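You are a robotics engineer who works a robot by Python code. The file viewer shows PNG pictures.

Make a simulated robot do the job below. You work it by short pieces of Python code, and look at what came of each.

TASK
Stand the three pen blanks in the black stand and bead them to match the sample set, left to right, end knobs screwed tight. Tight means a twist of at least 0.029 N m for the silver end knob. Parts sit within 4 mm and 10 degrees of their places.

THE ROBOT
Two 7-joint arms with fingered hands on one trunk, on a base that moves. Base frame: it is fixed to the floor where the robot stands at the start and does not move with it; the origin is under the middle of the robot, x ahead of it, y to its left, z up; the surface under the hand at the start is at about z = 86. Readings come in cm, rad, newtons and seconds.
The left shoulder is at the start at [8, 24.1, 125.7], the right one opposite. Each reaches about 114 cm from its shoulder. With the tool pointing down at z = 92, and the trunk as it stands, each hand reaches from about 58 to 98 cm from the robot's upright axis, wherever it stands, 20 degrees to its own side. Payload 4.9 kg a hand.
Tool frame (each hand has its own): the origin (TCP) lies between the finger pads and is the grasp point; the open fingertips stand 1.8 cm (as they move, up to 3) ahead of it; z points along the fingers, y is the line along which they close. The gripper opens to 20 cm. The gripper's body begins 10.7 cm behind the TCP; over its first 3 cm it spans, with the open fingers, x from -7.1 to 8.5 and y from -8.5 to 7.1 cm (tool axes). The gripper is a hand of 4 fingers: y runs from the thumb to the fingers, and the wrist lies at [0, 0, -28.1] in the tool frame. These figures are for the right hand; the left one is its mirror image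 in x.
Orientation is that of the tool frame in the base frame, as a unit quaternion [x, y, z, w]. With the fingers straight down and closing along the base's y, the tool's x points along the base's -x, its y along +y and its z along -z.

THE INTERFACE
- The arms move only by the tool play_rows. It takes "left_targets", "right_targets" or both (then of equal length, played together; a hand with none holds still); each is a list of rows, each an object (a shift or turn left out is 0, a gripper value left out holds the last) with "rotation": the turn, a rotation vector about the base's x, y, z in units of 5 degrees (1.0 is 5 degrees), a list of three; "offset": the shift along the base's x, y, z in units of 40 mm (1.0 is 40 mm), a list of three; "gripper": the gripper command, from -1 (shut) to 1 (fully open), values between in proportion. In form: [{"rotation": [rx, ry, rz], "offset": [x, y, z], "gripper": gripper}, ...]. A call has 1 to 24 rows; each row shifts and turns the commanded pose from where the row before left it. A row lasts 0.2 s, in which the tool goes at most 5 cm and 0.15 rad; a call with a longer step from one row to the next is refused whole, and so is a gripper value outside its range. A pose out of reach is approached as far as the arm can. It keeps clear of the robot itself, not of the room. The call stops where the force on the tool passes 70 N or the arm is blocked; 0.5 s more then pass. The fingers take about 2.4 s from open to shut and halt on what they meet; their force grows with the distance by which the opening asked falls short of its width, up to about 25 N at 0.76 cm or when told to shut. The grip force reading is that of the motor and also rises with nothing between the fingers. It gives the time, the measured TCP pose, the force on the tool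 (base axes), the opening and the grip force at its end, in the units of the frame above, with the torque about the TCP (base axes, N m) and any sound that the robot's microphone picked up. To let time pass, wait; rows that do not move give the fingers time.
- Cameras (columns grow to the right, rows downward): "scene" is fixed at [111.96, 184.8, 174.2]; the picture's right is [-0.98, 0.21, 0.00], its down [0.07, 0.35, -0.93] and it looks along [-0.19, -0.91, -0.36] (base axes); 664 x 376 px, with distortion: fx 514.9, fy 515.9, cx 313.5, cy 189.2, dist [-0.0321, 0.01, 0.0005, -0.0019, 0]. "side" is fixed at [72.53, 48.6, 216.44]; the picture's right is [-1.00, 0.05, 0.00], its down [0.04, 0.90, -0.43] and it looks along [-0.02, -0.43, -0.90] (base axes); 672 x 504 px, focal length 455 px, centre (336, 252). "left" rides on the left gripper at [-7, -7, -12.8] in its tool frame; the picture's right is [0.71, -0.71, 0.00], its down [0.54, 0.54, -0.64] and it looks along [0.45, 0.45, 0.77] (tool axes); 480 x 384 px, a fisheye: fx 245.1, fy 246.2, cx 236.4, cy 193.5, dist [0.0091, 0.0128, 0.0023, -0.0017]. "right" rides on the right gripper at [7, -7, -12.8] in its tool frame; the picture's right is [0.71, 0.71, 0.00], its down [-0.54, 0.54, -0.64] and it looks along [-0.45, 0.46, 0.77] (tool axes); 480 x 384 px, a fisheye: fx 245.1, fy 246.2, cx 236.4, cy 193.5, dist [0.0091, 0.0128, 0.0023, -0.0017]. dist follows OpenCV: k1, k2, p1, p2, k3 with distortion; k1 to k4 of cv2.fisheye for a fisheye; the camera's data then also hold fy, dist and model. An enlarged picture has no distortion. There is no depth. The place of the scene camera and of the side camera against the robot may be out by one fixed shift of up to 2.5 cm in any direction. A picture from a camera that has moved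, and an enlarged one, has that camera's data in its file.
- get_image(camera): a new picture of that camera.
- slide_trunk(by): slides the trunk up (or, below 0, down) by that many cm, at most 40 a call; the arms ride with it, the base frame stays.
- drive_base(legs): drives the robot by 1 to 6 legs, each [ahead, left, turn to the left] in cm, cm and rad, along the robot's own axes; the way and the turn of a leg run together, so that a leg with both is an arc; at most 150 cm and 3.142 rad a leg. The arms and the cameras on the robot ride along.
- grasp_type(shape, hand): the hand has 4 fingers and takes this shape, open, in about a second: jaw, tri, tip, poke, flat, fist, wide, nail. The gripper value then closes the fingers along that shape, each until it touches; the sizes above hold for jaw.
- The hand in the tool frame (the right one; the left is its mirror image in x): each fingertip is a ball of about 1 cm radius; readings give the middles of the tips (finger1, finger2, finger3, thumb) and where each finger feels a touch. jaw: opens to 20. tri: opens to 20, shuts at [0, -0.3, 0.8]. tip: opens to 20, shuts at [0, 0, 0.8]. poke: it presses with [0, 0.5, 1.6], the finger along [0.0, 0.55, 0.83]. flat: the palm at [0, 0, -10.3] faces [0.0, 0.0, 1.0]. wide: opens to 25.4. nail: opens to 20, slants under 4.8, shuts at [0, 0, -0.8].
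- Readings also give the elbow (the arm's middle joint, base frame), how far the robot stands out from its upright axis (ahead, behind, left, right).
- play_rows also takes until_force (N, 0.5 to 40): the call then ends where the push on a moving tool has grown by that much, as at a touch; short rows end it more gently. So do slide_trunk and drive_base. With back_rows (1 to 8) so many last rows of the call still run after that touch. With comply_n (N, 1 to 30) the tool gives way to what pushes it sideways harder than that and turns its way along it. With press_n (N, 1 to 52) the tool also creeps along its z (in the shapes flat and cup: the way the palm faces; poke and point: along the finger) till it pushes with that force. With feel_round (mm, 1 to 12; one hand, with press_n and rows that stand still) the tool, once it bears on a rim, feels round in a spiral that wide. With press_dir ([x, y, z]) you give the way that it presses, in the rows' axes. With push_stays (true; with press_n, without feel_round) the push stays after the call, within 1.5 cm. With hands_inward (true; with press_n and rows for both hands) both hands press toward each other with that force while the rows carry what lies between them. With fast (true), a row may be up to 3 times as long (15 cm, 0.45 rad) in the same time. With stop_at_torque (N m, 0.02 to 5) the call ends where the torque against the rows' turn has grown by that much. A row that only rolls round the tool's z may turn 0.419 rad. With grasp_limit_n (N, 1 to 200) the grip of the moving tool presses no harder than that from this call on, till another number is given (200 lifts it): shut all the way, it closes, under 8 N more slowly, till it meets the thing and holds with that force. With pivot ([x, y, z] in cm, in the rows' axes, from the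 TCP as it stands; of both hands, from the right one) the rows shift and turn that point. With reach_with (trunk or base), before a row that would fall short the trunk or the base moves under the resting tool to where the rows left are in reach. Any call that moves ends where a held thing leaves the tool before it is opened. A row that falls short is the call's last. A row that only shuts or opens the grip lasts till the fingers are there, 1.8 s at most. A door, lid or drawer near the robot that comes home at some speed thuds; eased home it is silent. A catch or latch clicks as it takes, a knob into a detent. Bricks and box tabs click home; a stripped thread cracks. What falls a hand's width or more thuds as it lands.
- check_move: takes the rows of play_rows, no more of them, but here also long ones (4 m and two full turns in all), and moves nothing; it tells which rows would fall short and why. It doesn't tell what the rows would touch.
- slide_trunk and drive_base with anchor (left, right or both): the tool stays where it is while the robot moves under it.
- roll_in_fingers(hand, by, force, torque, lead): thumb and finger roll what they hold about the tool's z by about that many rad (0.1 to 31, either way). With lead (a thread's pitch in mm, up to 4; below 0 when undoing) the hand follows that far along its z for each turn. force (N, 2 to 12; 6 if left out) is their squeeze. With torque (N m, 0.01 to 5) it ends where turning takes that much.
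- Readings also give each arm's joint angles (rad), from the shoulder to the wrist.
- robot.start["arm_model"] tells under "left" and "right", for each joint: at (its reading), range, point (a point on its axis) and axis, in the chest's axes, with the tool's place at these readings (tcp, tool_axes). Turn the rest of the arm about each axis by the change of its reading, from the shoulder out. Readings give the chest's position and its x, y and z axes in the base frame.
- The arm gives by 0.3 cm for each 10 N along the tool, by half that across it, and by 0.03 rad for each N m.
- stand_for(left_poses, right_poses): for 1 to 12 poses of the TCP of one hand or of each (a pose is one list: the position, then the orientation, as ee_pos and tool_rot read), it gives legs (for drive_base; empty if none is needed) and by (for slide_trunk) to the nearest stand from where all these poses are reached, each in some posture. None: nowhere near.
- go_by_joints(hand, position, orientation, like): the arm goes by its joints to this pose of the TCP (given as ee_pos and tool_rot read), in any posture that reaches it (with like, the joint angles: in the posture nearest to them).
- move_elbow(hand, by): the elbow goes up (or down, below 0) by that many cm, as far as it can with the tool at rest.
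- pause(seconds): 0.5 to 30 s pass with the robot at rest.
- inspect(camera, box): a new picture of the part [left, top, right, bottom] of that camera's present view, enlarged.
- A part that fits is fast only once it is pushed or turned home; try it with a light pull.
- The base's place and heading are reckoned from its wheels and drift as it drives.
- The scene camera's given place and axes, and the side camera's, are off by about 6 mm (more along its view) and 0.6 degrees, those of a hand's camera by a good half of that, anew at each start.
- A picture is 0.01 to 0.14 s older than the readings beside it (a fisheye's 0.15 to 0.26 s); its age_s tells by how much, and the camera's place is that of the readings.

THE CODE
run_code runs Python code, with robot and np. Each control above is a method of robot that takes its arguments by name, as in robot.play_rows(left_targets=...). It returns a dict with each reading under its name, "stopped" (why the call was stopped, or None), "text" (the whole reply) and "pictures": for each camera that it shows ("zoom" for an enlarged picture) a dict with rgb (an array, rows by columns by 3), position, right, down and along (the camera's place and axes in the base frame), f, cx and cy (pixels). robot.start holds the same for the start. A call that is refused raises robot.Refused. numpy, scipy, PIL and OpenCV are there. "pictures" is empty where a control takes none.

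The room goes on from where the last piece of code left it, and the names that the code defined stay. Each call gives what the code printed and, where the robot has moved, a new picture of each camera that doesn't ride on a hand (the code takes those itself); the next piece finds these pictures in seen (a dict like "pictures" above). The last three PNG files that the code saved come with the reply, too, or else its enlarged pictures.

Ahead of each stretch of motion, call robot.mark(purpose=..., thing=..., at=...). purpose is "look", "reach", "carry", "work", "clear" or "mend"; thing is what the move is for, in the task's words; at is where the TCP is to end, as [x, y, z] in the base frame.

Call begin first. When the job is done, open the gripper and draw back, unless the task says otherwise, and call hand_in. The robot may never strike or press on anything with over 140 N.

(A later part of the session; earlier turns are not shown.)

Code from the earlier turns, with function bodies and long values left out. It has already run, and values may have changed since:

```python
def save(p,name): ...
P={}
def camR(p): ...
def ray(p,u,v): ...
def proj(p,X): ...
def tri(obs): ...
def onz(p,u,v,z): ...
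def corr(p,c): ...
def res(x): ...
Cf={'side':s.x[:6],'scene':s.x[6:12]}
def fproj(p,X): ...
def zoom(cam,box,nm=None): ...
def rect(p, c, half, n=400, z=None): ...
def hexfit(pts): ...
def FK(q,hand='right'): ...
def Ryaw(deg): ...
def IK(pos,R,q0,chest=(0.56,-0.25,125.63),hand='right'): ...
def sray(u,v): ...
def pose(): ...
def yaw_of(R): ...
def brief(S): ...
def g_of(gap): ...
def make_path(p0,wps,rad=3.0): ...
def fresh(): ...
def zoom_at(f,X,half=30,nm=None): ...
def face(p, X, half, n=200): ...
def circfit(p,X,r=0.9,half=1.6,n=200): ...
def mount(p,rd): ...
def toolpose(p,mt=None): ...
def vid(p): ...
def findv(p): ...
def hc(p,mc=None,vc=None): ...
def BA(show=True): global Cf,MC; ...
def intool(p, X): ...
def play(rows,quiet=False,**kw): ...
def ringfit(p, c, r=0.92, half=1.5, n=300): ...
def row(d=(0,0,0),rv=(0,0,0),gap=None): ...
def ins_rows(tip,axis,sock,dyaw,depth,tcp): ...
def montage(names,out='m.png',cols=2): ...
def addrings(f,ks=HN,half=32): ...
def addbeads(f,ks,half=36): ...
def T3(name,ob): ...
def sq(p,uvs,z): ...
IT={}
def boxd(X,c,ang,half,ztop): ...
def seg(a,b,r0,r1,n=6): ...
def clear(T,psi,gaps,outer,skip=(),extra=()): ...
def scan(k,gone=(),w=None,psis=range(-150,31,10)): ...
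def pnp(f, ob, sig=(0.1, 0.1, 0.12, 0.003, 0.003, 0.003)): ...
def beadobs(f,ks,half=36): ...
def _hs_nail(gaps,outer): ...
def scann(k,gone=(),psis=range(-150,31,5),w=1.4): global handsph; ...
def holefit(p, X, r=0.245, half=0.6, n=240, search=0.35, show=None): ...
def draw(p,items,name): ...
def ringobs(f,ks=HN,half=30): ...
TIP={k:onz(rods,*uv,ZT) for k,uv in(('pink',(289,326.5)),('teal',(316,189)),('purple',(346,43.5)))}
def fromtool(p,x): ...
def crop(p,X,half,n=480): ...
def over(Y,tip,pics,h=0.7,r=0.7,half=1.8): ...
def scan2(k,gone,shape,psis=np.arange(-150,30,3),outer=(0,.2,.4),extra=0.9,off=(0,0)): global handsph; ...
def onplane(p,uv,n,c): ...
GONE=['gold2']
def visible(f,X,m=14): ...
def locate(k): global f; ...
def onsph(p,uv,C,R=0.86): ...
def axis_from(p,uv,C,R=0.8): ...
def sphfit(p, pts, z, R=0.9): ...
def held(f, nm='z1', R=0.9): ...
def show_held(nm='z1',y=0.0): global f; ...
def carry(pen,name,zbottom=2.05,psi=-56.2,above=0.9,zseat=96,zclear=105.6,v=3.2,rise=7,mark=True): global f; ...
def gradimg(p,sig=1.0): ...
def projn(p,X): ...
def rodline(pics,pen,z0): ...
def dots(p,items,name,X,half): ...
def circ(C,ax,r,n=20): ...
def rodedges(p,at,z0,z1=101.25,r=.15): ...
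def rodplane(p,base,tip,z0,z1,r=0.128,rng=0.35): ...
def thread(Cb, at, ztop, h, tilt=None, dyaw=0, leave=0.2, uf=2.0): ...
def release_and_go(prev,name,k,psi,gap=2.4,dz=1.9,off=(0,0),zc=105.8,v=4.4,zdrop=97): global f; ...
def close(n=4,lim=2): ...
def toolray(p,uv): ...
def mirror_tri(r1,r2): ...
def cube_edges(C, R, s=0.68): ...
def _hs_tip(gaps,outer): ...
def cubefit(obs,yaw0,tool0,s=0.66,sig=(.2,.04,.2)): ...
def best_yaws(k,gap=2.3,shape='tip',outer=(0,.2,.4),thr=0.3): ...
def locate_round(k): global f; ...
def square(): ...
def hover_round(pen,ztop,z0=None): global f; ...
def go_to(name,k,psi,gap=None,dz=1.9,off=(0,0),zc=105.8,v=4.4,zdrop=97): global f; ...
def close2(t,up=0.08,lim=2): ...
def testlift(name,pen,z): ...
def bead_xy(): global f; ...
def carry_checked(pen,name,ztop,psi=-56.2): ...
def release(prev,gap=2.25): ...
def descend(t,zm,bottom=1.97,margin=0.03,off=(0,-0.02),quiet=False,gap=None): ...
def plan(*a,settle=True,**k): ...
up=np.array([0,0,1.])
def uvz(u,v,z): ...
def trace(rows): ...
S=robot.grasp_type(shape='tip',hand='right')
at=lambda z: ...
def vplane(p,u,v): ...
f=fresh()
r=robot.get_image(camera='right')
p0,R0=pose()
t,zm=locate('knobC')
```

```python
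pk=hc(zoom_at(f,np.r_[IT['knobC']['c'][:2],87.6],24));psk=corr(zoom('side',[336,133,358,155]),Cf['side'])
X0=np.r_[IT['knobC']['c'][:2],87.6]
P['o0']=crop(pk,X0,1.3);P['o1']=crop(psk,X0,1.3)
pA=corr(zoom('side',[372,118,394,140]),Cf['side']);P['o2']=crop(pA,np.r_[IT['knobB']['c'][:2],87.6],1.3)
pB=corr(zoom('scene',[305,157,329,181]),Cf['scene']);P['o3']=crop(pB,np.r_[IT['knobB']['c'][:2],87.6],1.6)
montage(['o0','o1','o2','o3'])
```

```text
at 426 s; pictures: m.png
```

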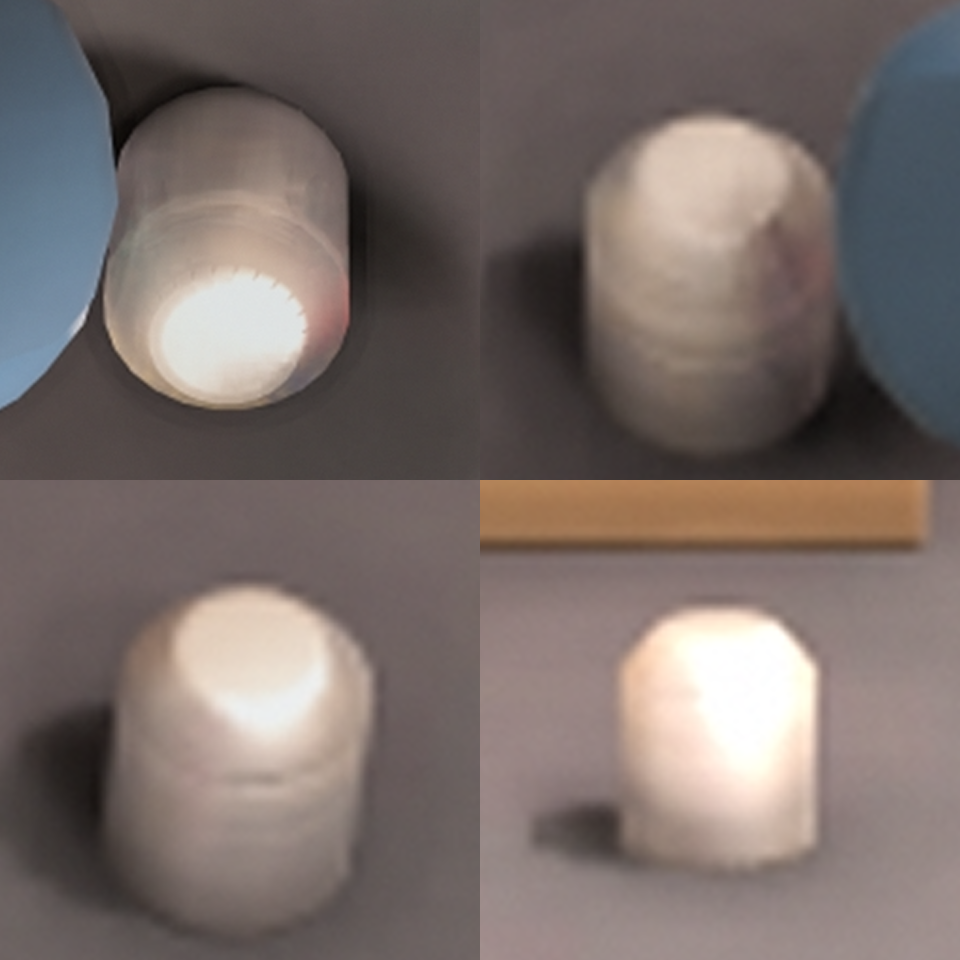

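```python
IT['knobC']['c'][:2]=fromtool(f,t)[:2]
descend(t,zm,margin=-0.02)
t,zm=locate('knobC')
if abs(t[0])<0.2 and abs(t[1])<0.3:
    close2(t,up=0.03,lim=3);print(S['right_touch'])
    f=fresh();zoom('right',[205,135,265,195],'z0')
```

```text
t 428.1 pos [64.83, -56.39, 88.52] yaw 48.1 z-axis [ 0.003  0.003 -1.   ] F [-0.3, 0.7, 0.0] T [-0.03, 0.0, 0.0] gap 2.3 grip 0.0 stopped None
  tips [[14.65, 0.02, -1.31], [-0.03, 2.16, 0.79], [-14.6, 0.01, -1.3], [-0.04, -2.12, 0.81]] q [1.297, 1.424, -1.616, 1.614, 1.422, -1.525, -2.087] chest [0.56, -0.22, 125.84]
  extra {"right joints allow a turn about the tool's z of": [5.236, -0.873]}
view [-0.043 -0.063 -0.052] [-1.109  0.361  0.687] rms 0.07
moved [0.005 0.05  0.   ] 1.2355396802371048
in tool [ 0.027 -0.065  0.171] mat at tool z 1.92
t 429.6 pos [64.83, -56.39, 88.57] yaw 48.1 z-axis [ 0.003  0.003 -1.   ] F [0.4, 0.5, 1.3] T [0.01, 0.0, -0.03] gap 0.66 grip 2.8 stopped None
  tips [[13.65, 0.0, -0.44], [-0.02, 1.45, 0.93], [-13.36, -0.02, -0.43], [0.03, -1.28, 0.83]] q [1.299, 1.426, -1.616, 1.614, 1.422, -1.525, -2.087] chest [0.55, -0.21, 125.84]
  extra {'left_mean force': [-0.08, -0.02, -0.23], 'right_mean force': [-0.24, 0.22, 0.69], 'right_touch': [None, [0.1, 0.71, 0.94], None, [-0.12, -0.51, 0.89]], "right joints allow a turn about the tool's z of": [5.236, -0.873]}
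   contact skew 0.11  mean x -0.01  half width 0.61  gap 0.66
[None, [0.1, 0.71, 0.94], None, [-0.12, -0.51, 0.89]]
at 430 s; pictures: scene, side, d1.png, z0.png
```

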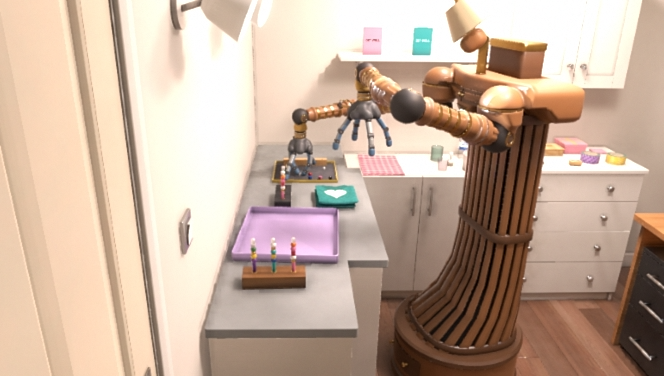

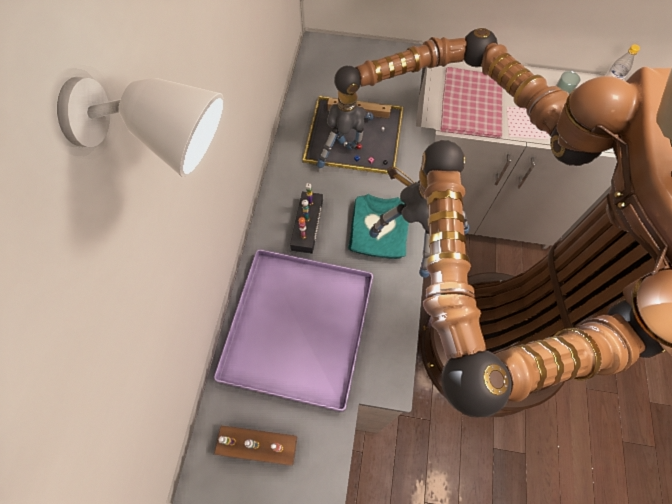

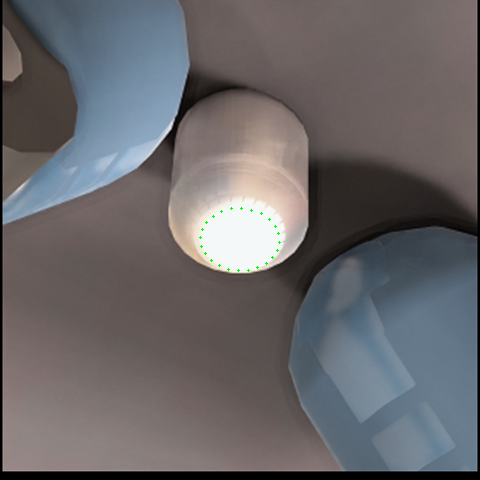

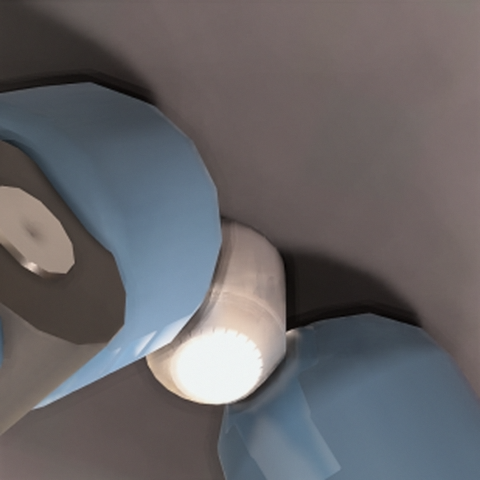

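```python
robot.mark(purpose='carry',thing='silver end knob',at=[float(TIP['pink'][0]),float(TIP['pink'][1]),103.2])
play([row([0,0,0.15]),row([0,0,0.2]),row([0,0,0.15]),row()]);square();print(S['right_touch'])
f=fresh();zoom('right',[205,135,265,195],'z1');montage(['z0','z1'])
```

```text
t 430.5 pos [64.8, -56.51, 89.04] yaw 48.1 z-axis [ 0.003  0.003 -1.   ] F [-0.5, 0.2, 0.4] T [-0.01, -0.02, 0.04] gap 0.66 grip 2.7 stopped None
  tips [[13.19, 0.05, -0.16], [-0.02, 1.45, 0.93], [-13.18, 0.0, -0.18], [0.03, -1.28, 0.83]] q [1.299, 1.429, -1.609, 1.618, 1.426, -1.532, -2.086] chest [0.56, -0.22, 125.84]
  extra {'right_touch': [None, [0.11, 0.65, 1.0], None, [-0.1, -0.66, 0.91]], "right joints allow a turn about the tool's z of": [5.236, -0.873]}
   contact skew 0.11  mean x 0.00  half width 0.66  gap 0.66
[None, [0.11, 0.65, 1.0], None, [-0.1, -0.66, 0.91]]
at 431 s; pictures: scene, side, z1.png, m.png
```

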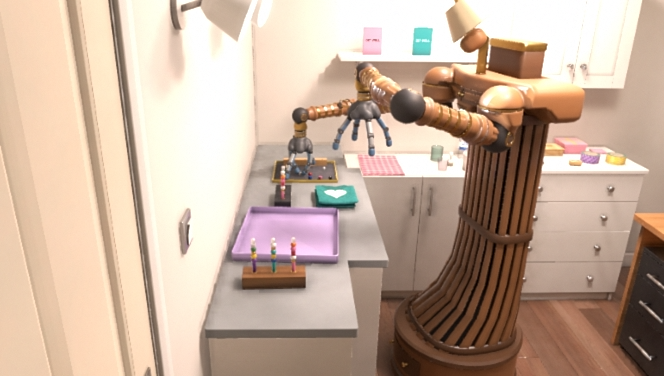

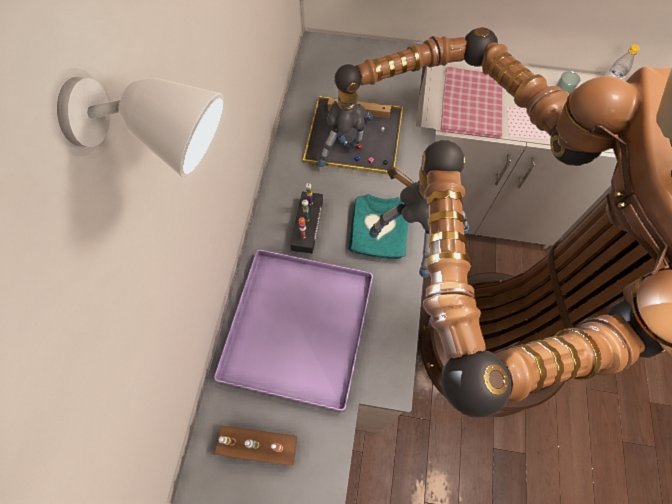

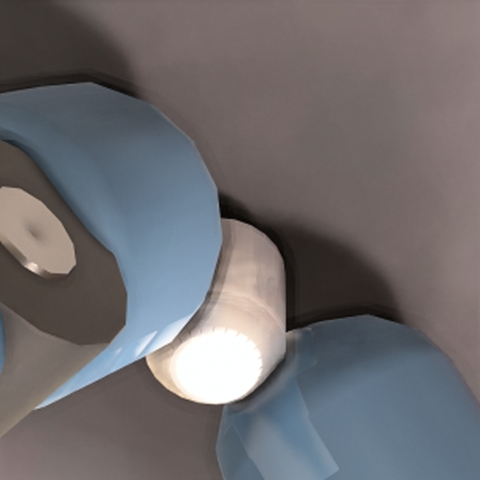

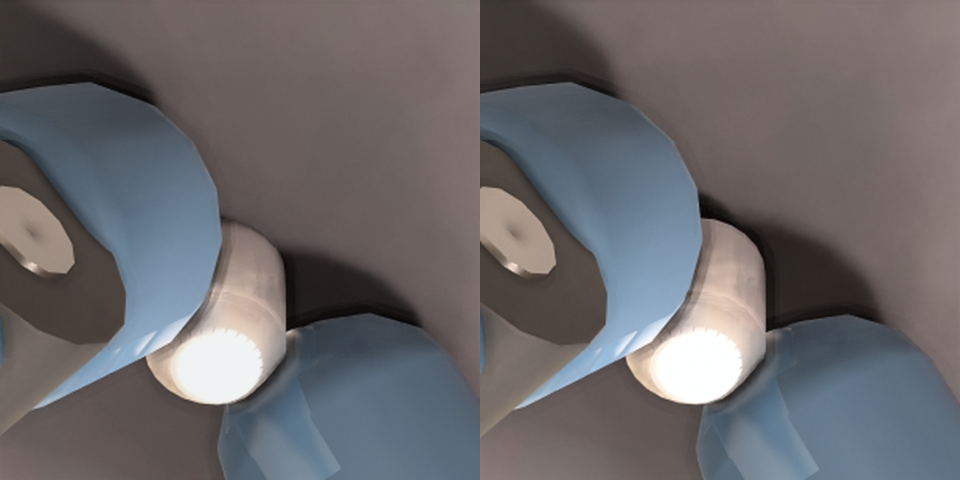

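```python
GONE.append('knobC')
ps0=corr(zoom('side',[290,205,314,229]),Cf['side']);pc0=corr(zoom('scene',[272,165,298,191]),Cf['scene'])
p0,R0=pose()
play(plan([(p0[0],p0[1],95)],Ryaw(55),v=2.6,turn=(0.5,1),v0=0.5,v1=1.2),quiet=True);square()
tp=S['right_touch']
if not S['stopped'] and tp and tp[1] and tp[3] and abs(tp[1][0]+tp[3][0])/2<0.1:
    carry('pink','silver end knob',zbottom=1.97,above=1.15,v=3.6,rise=3,mark=False,psi=120);square()
    f=fresh();pnp(f,ringobs(f))
    ph=hc(zoom('right',[195,120,275,210]));ps=corr(zoom('side',[285,200,315,230]),Cf['side']);pc=corr(zoom('scene',[270,160,296,186]),Cf['scene'])
    X=fromtool(f,[0,0,1.0]);print(X)
    P['o0']=crop(ph,X-[0,0,1.0],2.0);P['o1']=crop(ps,X-[0,0,1.0],2.0);P['o2']=crop(pc,X-[0,0,1.0],2.6)
    dots(ps0,[([TIP['pink']],(255,0,0))],'o3',TIP['pink'],2.0)
    montage(['o0','o1','o2','o3'])
```

```text
contact skew 0.06  mean x -0.03  half width 0.64  gap 0.66
t 435.3 pos [79.96, -18.31, 104.46] yaw -240.3 z-axis [-0.002  0.001 -1.   ] F [0.5, 0.4, 0.6] T [-0.03, 0.01, -0.01] gap 0.66 grip 3.1 stopped None
  tips [[13.19, 0.05, -0.16], [-0.02, 1.45, 0.93], [-13.18, 0.0, -0.18], [0.03, -1.28, 0.83]] q [0.572, 1.627, -1.473, 1.37, 1.602, -1.676, -2.859] chest [0.75, 0.03, 125.38]
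  extra {'right_touch': [None, [0.1, 0.65, 0.87], None, [-0.09, -0.54, 0.88]], "right joints allow a turn about the tool's z of": [5.934, 0.0]}
   contact skew 0.10  mean x 0.01  half width 0.59  gap 0.66
view [0.081 0.001 0.151] [-0.17  -1.002  1.948] rms 0.25
[ 79.742 -18.319 103.642]
at 435 s; pictures: scene, side, m.png
```

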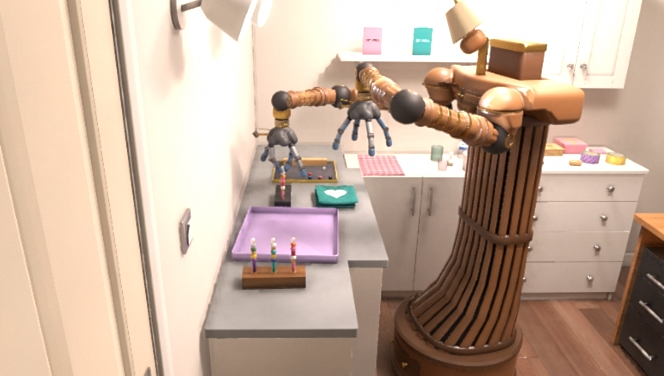

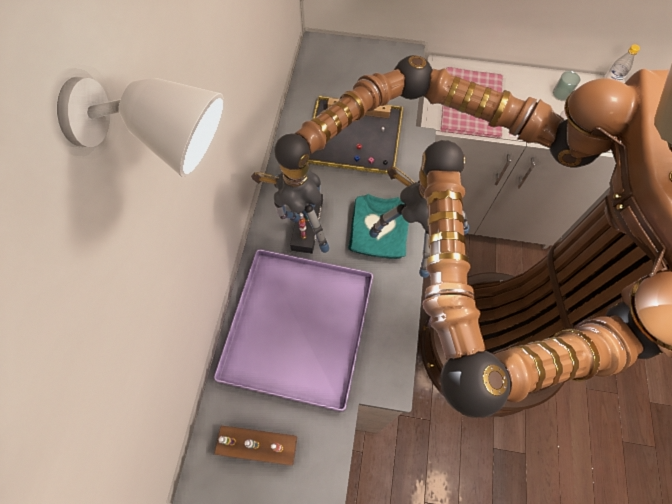

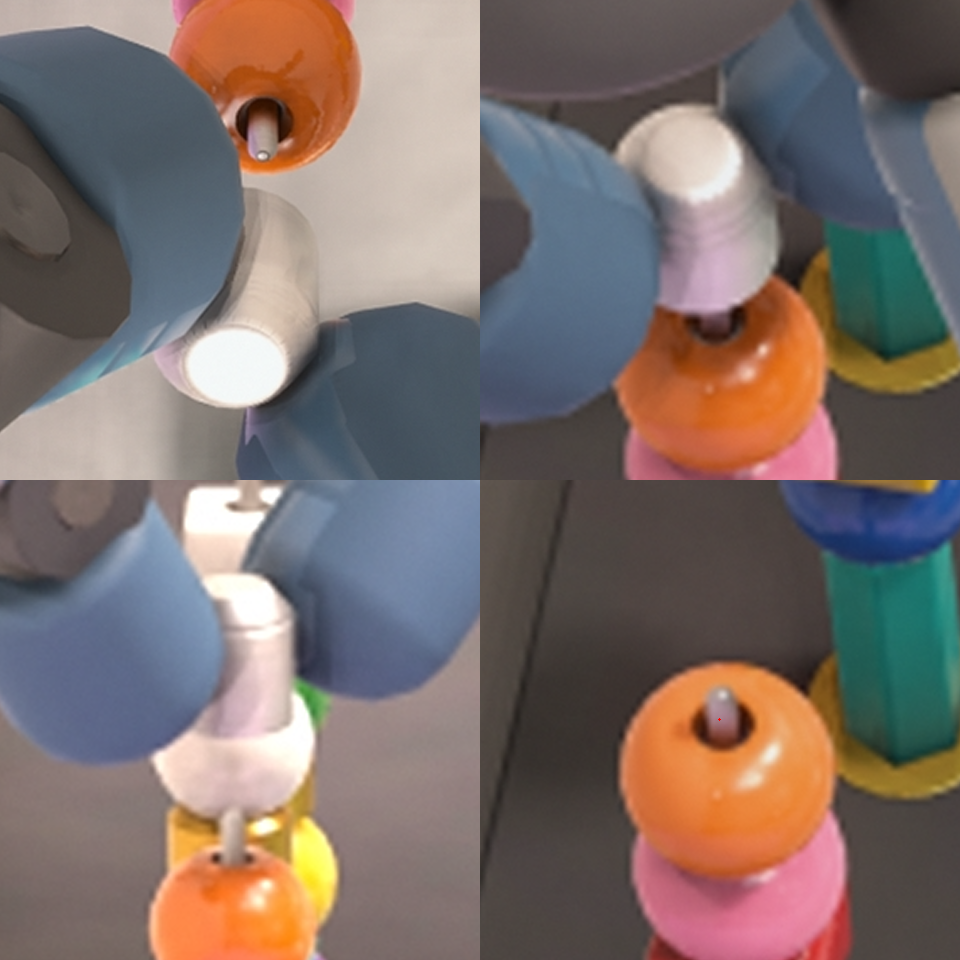

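```python
tip,e=tri([(P['o0'],263,155),(P['o3'],243,214)]);print('tip',tip,e)
print('with scene',tri([(P['o0'],263,155),(P['o3'],243,214),(P['o2'],232,335)]))
K,e=tri([(P['o0'],236,366),(P['o1'],216,158)]);print('top',K,e,intool(f,K))
def knobpts(K,a):
    return [(circ(K,a,.39,20),(0,200,0)),(circ(K-.35*a,a,.65,30),(0,150,255)),(circ(K-1.5*a,a,.65,30),(255,0,255))]
def showknob(views,K,a,tip,half=1.7):
    nm=[]
    for i,p in enumerate(views):
        dots(p,knobpts(K,a)+[([tip,K-1.5*a],(255,0,0))],'k%d'%i,K-[0,0,1.3],half);nm.append('k%d'%i)
    montage(nm,cols=3)
showknob([ph,ps,pc],K,up,tip)
```

```text
tip [ 79.841 -18.512 101.524] [np.float64(0.02111768274448423), np.float64(0.021117682744489503)]
with scene (array([ 79.829, -18.513, 101.5  ]), [np.float64(0.019923797913212086), np.float64(0.028822172628270522), np.float64(0.015382569871728407)])
top [ 79.765 -18.245 104.271] [np.float64(0.10127939063221256), np.float64(0.10127939063221861)] [-0.051 -0.057  0.371]
at 435 s; pictures: m.png
```

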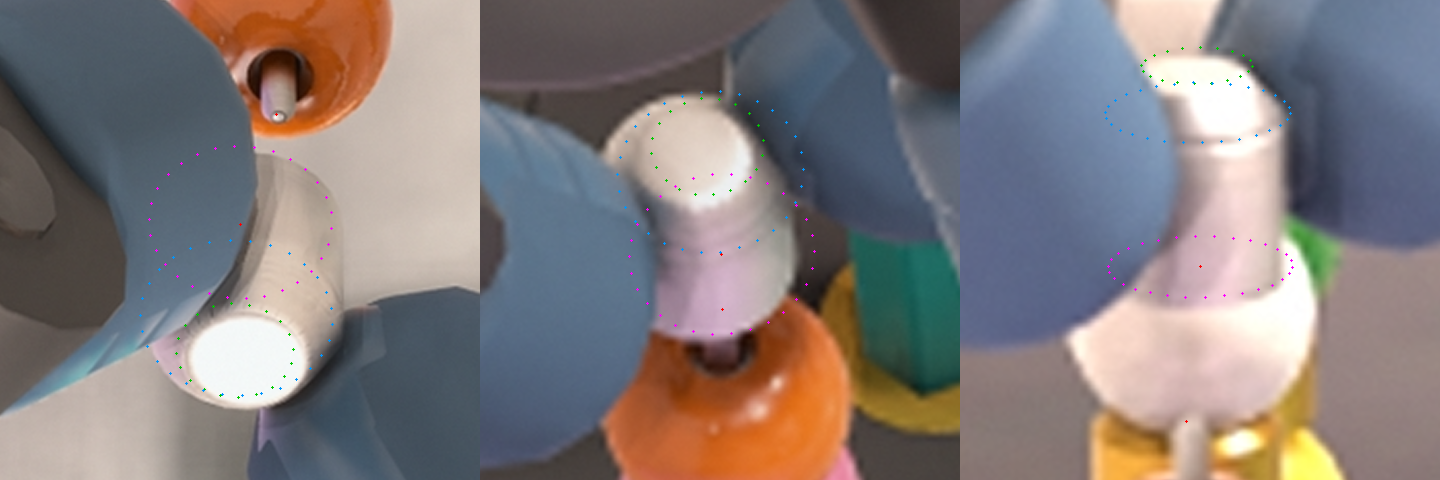

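```python
def views3(pen):
    global f
    f=fresh();pnp(f,ringobs(f))
    ph=hc(zoom('right',[195,120,275,210]))
    u,v=proj(corr(seen['side'],Cf['side']),np.r_[TIP[pen][:2],102.5]);ps=corr(zoom('side',[u-12,v-12,u+12,v+12]),Cf['side'])
    u,v=proj(corr(seen['scene'],Cf['scene']),np.r_[TIP[pen][:2],102.5]);pc=corr(zoom('scene',[u-12,v-12,u+12,v+12]),Cf['scene'])
    return ph,ps,pc
ph2,ps2,pc2=views3('pink')
showknob([ph2,ps2,pc2],K,up,tip)
print(f['position'],f.get('age_s'))
```

```text
view [0.074 0.003 0.14 ] [-0.172 -0.908  2.34 ] rms 0.25
[ 89.34 -20.92 117.3 ] 0.224
at 435 s; pictures: m.png
```

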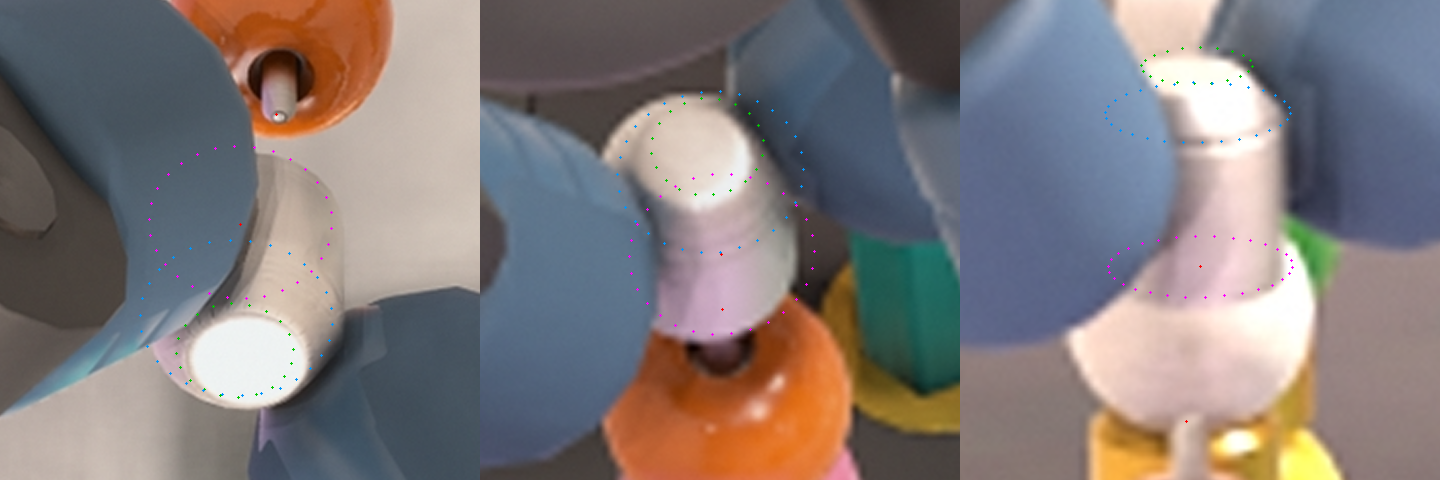

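```python
S=robot.pause(seconds=0.5);brief(S)
ph,ps,pc=views3('pink')
showknob([ph,ps,pc],K,up,tip)
```

```text
t 435.8 pos [79.97, -18.3, 104.48] yaw -240.2 z-axis [-0.001  0.003 -1.   ] F [-0.3, -0.1, -0.3] T [0.0, 0.0, 0.0] gap 0.66 grip 3.1 stopped None
  tips [[13.19, 0.05, -0.16], [-0.02, 1.45, 0.93], [-13.18, 0.0, -0.18], [0.03, -1.28, 0.83]] q [0.574, 1.627, -1.471, 1.372, 1.602, -1.674, -2.859] chest [0.75, 0.05, 125.37]
  extra {'left_mean force': [-0.53, 0.29, -0.06], 'right_mean force': [0.5, -0.02, -0.06], 'right_touch': [None, [0.18, 0.69, 0.88], None, [-0.14, -0.57, 0.91]]}
view [ 0.048  0.053 -0.114] [ 2.468 -2.05   1.425] rms 0.26
at 436 s; pictures: scene, side, m.png
```

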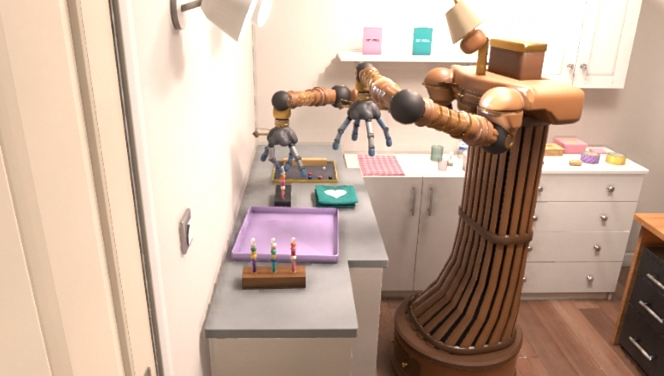

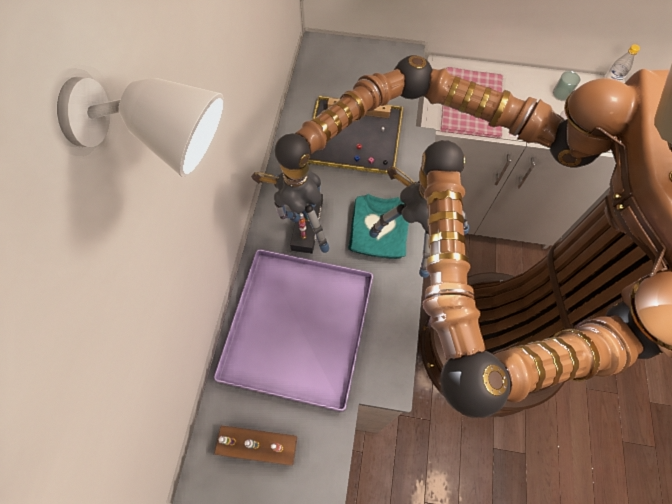

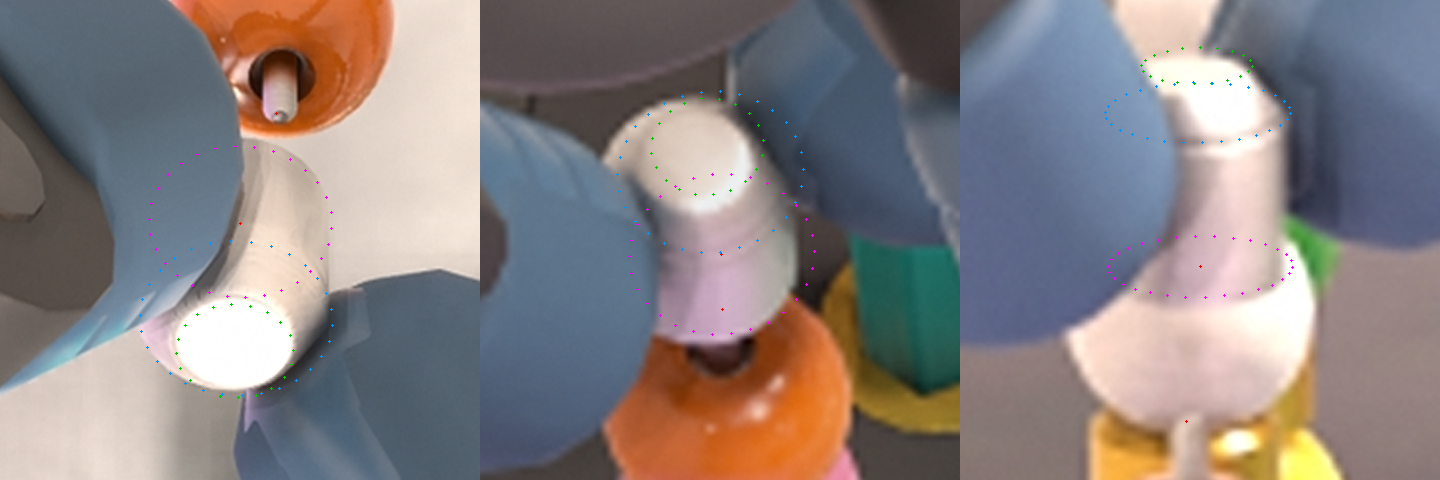

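```python
K,e=tri([(P['k0'],234,343),(P['k1'],215,155),(P['k2'],235,73)]);print('top',K,np.round(e,3),intool(f,K))
tip,e=tri([(P['k0'],281,117),(P['o3'],243,214),(P['k2'],229,420)]);print('tip',tip,np.round(e,3))
showknob([ph,ps,pc],K,up,tip,half=1.5)
```

```text
top [ 79.816 -18.229 104.223] [0.021 0.044 0.031] [ 0.056 -0.067  0.163]
tip [ 79.83  -18.518 101.528] [0.029 0.035 0.008]
at 436 s; pictures: m.png
```

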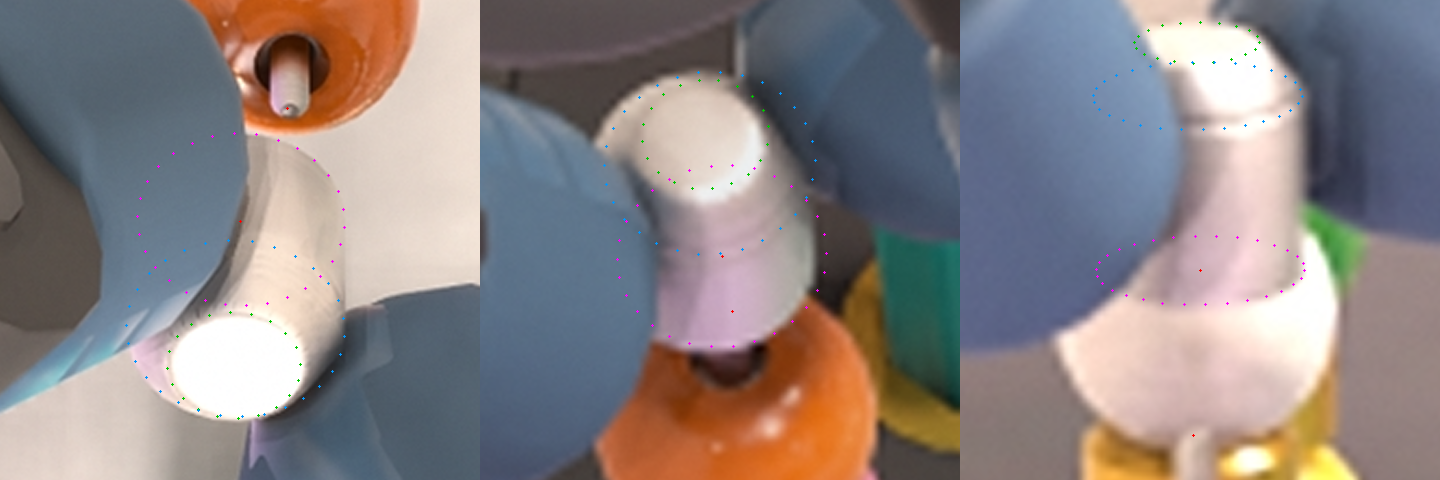

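```python
TIP['pink']=tip.copy()
d=tip-K;d[2]=0;d[0]-=0.01
play([row(d*0.7+[0,0,-0.25]),row(d*0.3+[0,0,-0.35]),row([0,0,-0.25]),row(),row(),row()])
ph,ps,pc=views3('pink')
K1=K+d-[0,0,0.85]
showknob([ph,ps,pc],K1,up,tip,half=1.5)
```

```text
t 437.1 pos [79.94, -18.6, 103.58] yaw -240.3 z-axis [-0.001  0.003 -1.   ] F [0.5, 1.2, 0.1] T [0.0, 0.02, 0.01] gap 0.66 grip 3.1 stopped None
  tips [[13.19, 0.05, -0.16], [-0.02, 1.45, 0.93], [-13.18, 0.0, -0.18], [0.03, -1.28, 0.83]] q [0.579, 1.614, -1.477, 1.377, 1.592, -1.667, -2.861] chest [0.74, 0.05, 125.37]
  extra {'left_mean force': [0.18, 0.02, -0.12], 'right_mean force': [-0.44, -0.02, -0.12], 'right_touch': [None, [0.09, 0.7, 0.95], None, [-0.09, -0.53, 0.81]], "right joints allow a turn about the tool's z of": [5.934, 0.0]}
view [0.066 0.073 0.024] [ 1.741 -1.349  1.268] rms 0.22
at 437 s; pictures: scene, side, m.png
```

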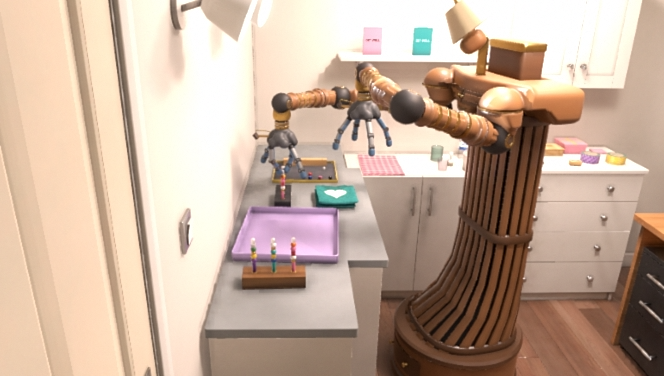

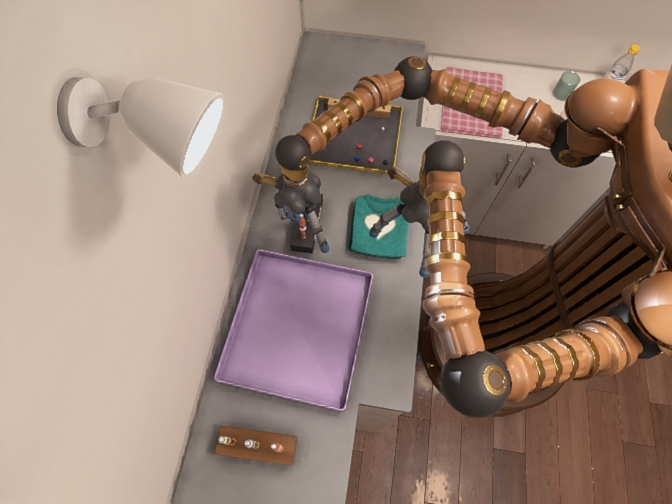

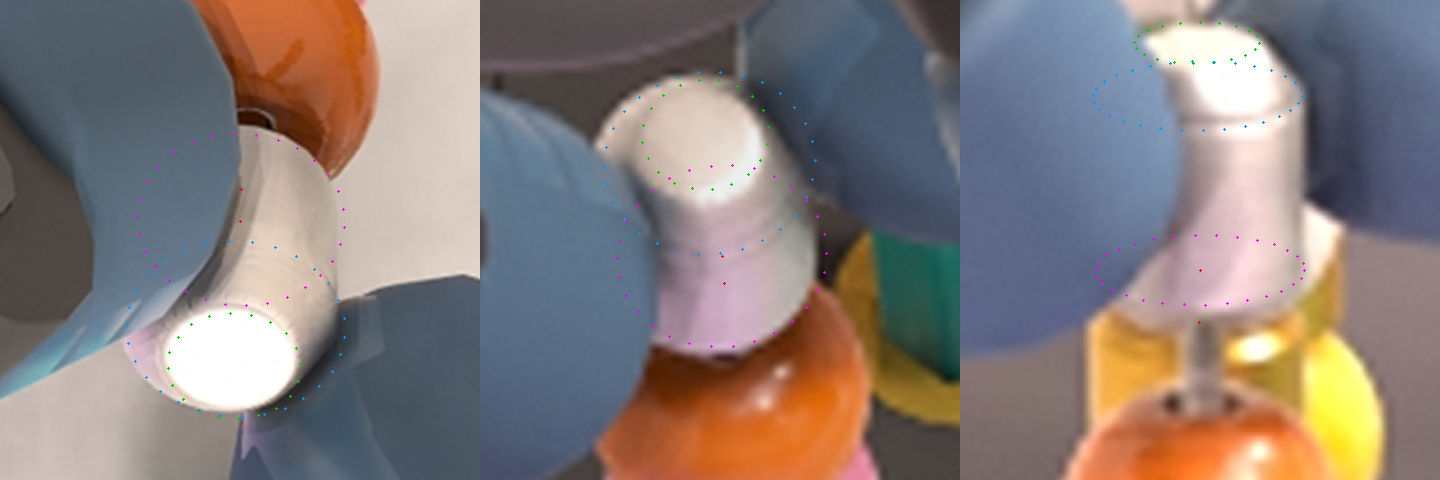

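```python
z0=S['right_ee_pos'][2]
play([row([-0.03,-0.03,-0.12])]+[row([0,0,-0.1])]*7,until_force=1.5);square();print('down',z0-S['right_ee_pos'][2],S['right_touch'])
ph,ps,pc=views3('pink')
K2=K1+[0,0,-(z0-S['right_ee_pos'][2])]
showknob([ph,ps,pc],K2,up,tip,half=1.5)
```

```text
t 439.6 pos [79.94, -18.61, 102.98] yaw -240.3 z-axis [-0.001  0.003 -1.   ] F [-0.4, 0.1, 1.1] T [0.0, 0.02, 0.03] gap 0.66 grip 3.4 stopped stopped in row 8 (right hand): the force on the tool changed by as much as was asked; the commanded pose now lies on the row's line, as far along as the tool got
  tips [[13.19, 0.05, -0.16], [-0.02, 1.45, 0.93], [-13.18, 0.0, -0.18], [0.03, -1.28, 0.83]] q [0.579, 1.606, -1.48, 1.379, 1.583, -1.662, -2.861] chest [0.74, 0.05, 125.37]
  extra {'right_touch': [None, [0.07, 0.72, 0.74], None, [-0.11, -0.63, 0.89]], "right joints allow a turn about the tool's z of": [5.934, 0.0], 'stopped in row 8 (right hand)': "the force on the tool changed by as much as was asked; the commanded pose now lies on the row's line, as far along as the tool got"}
   contact skew 0.09  mean x -0.02  half width 0.68  gap 0.66
down 0.5999999999999943 [None, [0.07, 0.72, 0.74], None, [-0.11, -0.63, 0.89]]
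view [ 0.021  0.026 -0.169] [ 1.962 -1.599  2.25 ] rms 0.23
at 440 s; pictures: scene, side, m.png
```

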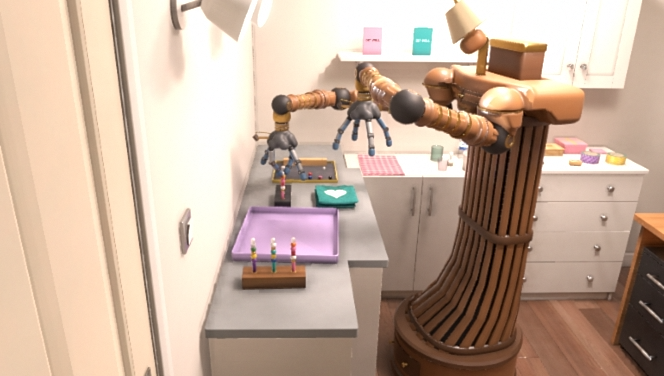

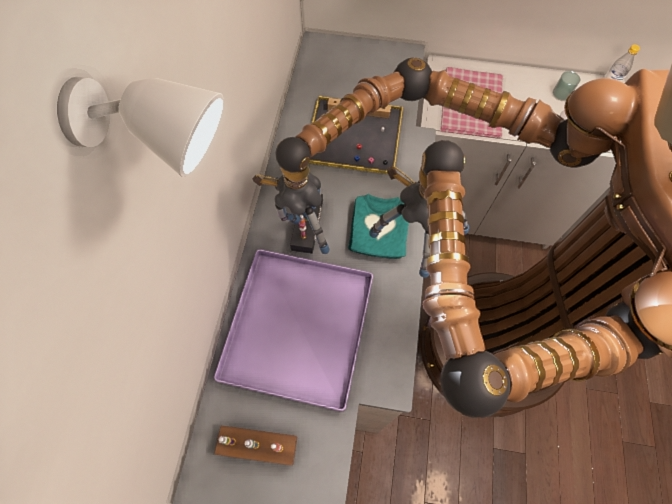

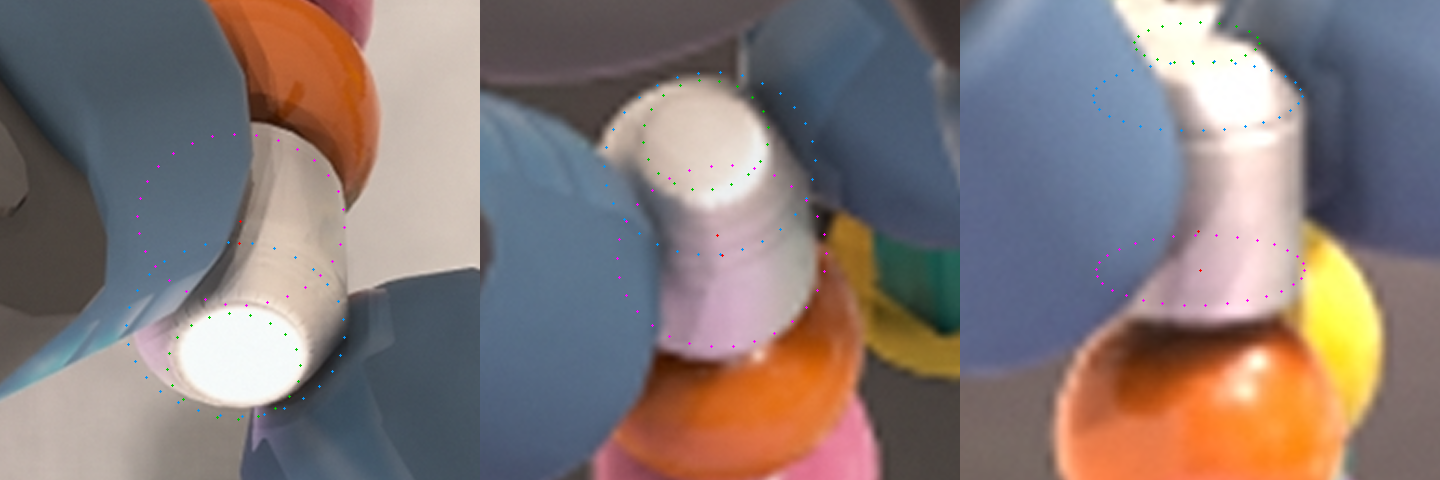

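```python
def psi_():
    q7=S['right_joint angles'][6];y=yaw_of(pose()[1]);g=-56.2-np.degrees(q7-0.18)
    return y+360*round((g-y)/360)
def twist(total,step=0.2,shift=None,**kw):
    # total>0: clockwise seen from above (about the tool's z)
    p0,R0=pose();ax=R0.apply([0,0,1]);rows=[]
    if shift is not None:
        for i in range(3):rows.append(row(np.array(shift)/3,ax*np.sign(total)*0.12))
        total-=np.sign(total)*0.36
    n=int(np.ceil(abs(total)/step-1e-6));rows+=[row(rv=ax*total/n) for i in range(n)]
    y0=psi_();play(rows,quiet=True,**kw)
    print('t %.1f psi %.1f -> %.1f'%(S['t'],y0,psi_()),'pos',S['right_ee_pos'],'F',S['right_contact_force'],'T',S['right_ft_torque'],'gap',S['right_finger_gap'],'grip',S['right_grasp_force'],'outer',S['right_fingertips'][0],S['right_fingertips'][2],'\n  touch',S.get('right_touch'),'\n  stopped:',S['stopped'],[ (k,v) for k,v in S.items() if 'sound' in k or 'hear' in k])
p0,R0=pose()
robot.mark(purpose='work',thing='silver end knob',at=[float(p0[0]),float(p0[1]),float(p0[2]-0.15)])
twist(np.radians(86),0.2,shift=[0.12,0.08,0],press_n=1.5,stop_at_torque=0.035)
print(S['text'][-900:])
ph,ps,pc=views3('pink')
K3=K2+[0.12,0.08,-0.11]
showknob([ph,ps,pc],K3,up,tip,half=1.7)
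```

```text
t 441.9 psi 119.7 -> 33.7 pos [80.03, -18.53, 102.8] F [1.0, 0.7, 1.8] T [-0.01, 0.03, 0.0] gap 0.61 grip 2.9 outer [13.19, 0.05, -0.16] [-13.18, 0.0, -0.18] 
  touch [None, [0.03, 0.67, 0.84], None, [-0.06, -0.48, 0.86]] 
  stopped: None []
]
left_joint angles: [0.386, 1.897, -1.34, 1.99, -1.182, 1.639, 0.086]
left_elbow: [48.54, 36.09, 140.68]
right_ee_pos: [80.03, -18.53, 102.8]
right_tool_rot: [-0.29, 0.957, 0.003, -0.001]
right_contact_force: [1.0, 0.7, 1.8]
right_ft_torque: [-0.01, 0.03, 0.0]
right_finger_gap: 0.61
right_grasp_force: 2.9
right_shape: tip
right_fingertips: [[13.19, 0.05, -0.16], [-0.07, 1.46, 0.91], [-13.18, 0.0, -0.18], [0.03, -1.28, 0.83]]
right_touch: [-, [0.03, 0.67, 0.84], -, [-0.06, -0.48, 0.86]]
right_joint angles: [0.571, 1.552, -1.41, 1.37, 1.52, -1.719, -1.363]
right_elbow: [47.99, -44.6, 125.31]
right joints allow a turn about the tool's z of: [4.363, -1.571]
trunk travel left (down, up): [-27.2, 56.8]
robot x, y, heading: [-0.01, -0.2, 0.001]
stands out: [92.6, 30.0, 42.7, 53.4]
chest position: [0.73, 0.04, 125.37]
chest axes: [[1.0, 0.0, -0.0052], [0.0, 1.0, 0.0009], [0.0052, -0.0009, 1.0]]
skip h_purple 0.917 0.002 0.3
view [ 0.055 -0.002 -0.11 ] [-0.977 -0.986  3.377] rms 0.58
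at 442 s; pictures: scene, side, m.png
```

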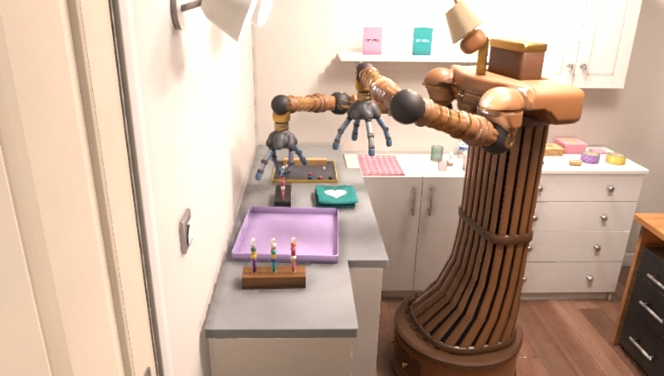

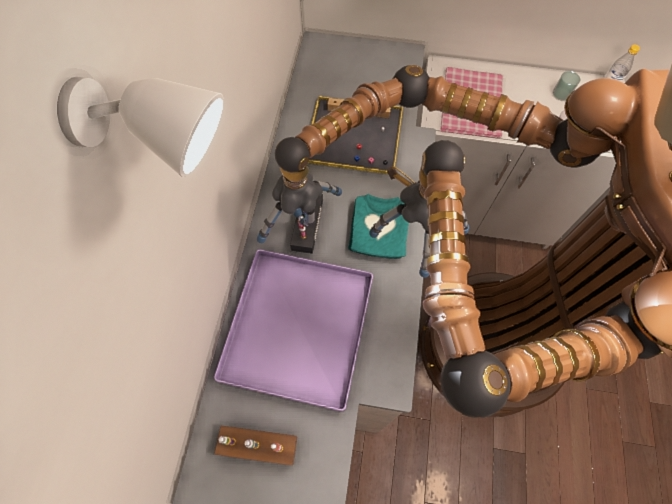

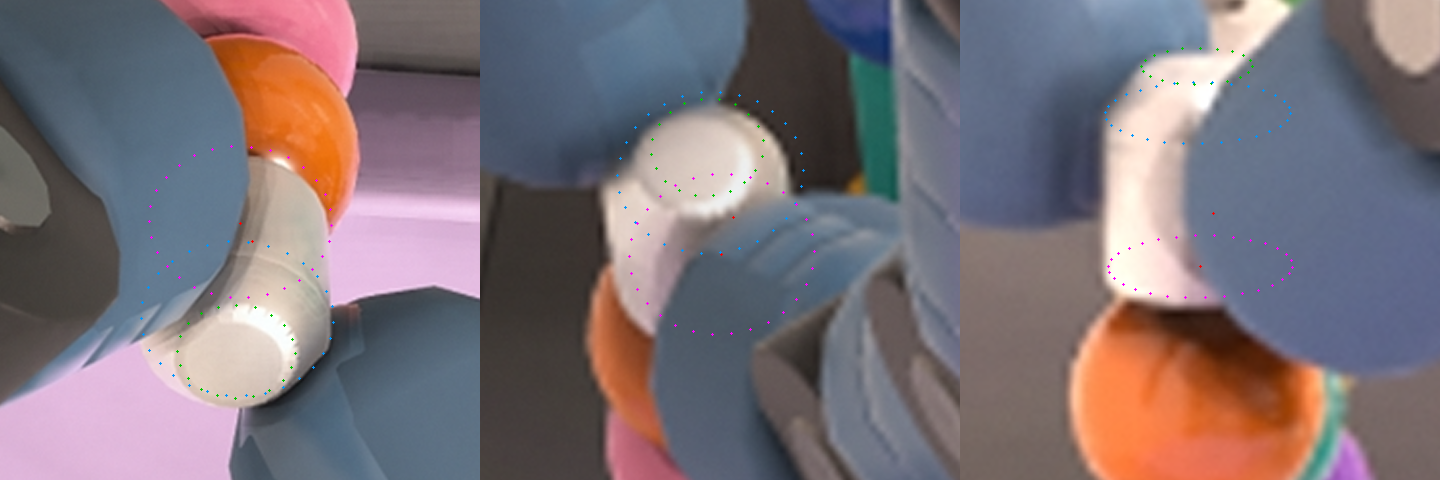

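```python
twist(np.radians(psi_()+205),0.25,press_n=1.5,stop_at_torque=0.035)
print(S['right_joint angles'])
ph,ps,pc=views3('pink')
showknob([ph,ps,pc],K3,up,tip,half=1.7)
```

```text
t 445.9 psi 33.7 -> -205.1 pos [79.98, -18.53, 102.72] F [1.0, 1.0, 2.6] T [0.02, 0.01, -0.02] gap 0.72 grip 3.0 outer [13.19, 0.05, -0.16] [-13.18, 0.0, -0.18] 
  touch [None, [-0.04, 0.73, 0.76], None, [-0.07, -0.43, 0.83]] 
  stopped: None []
[0.483, 1.297, -1.045, 1.375, 1.166, -1.995, 2.735]
view [-0.031  0.209 -0.019] [ 9.389  0.184 29.203] rms 0.66
at 446 s; pictures: scene, side, m.png
```

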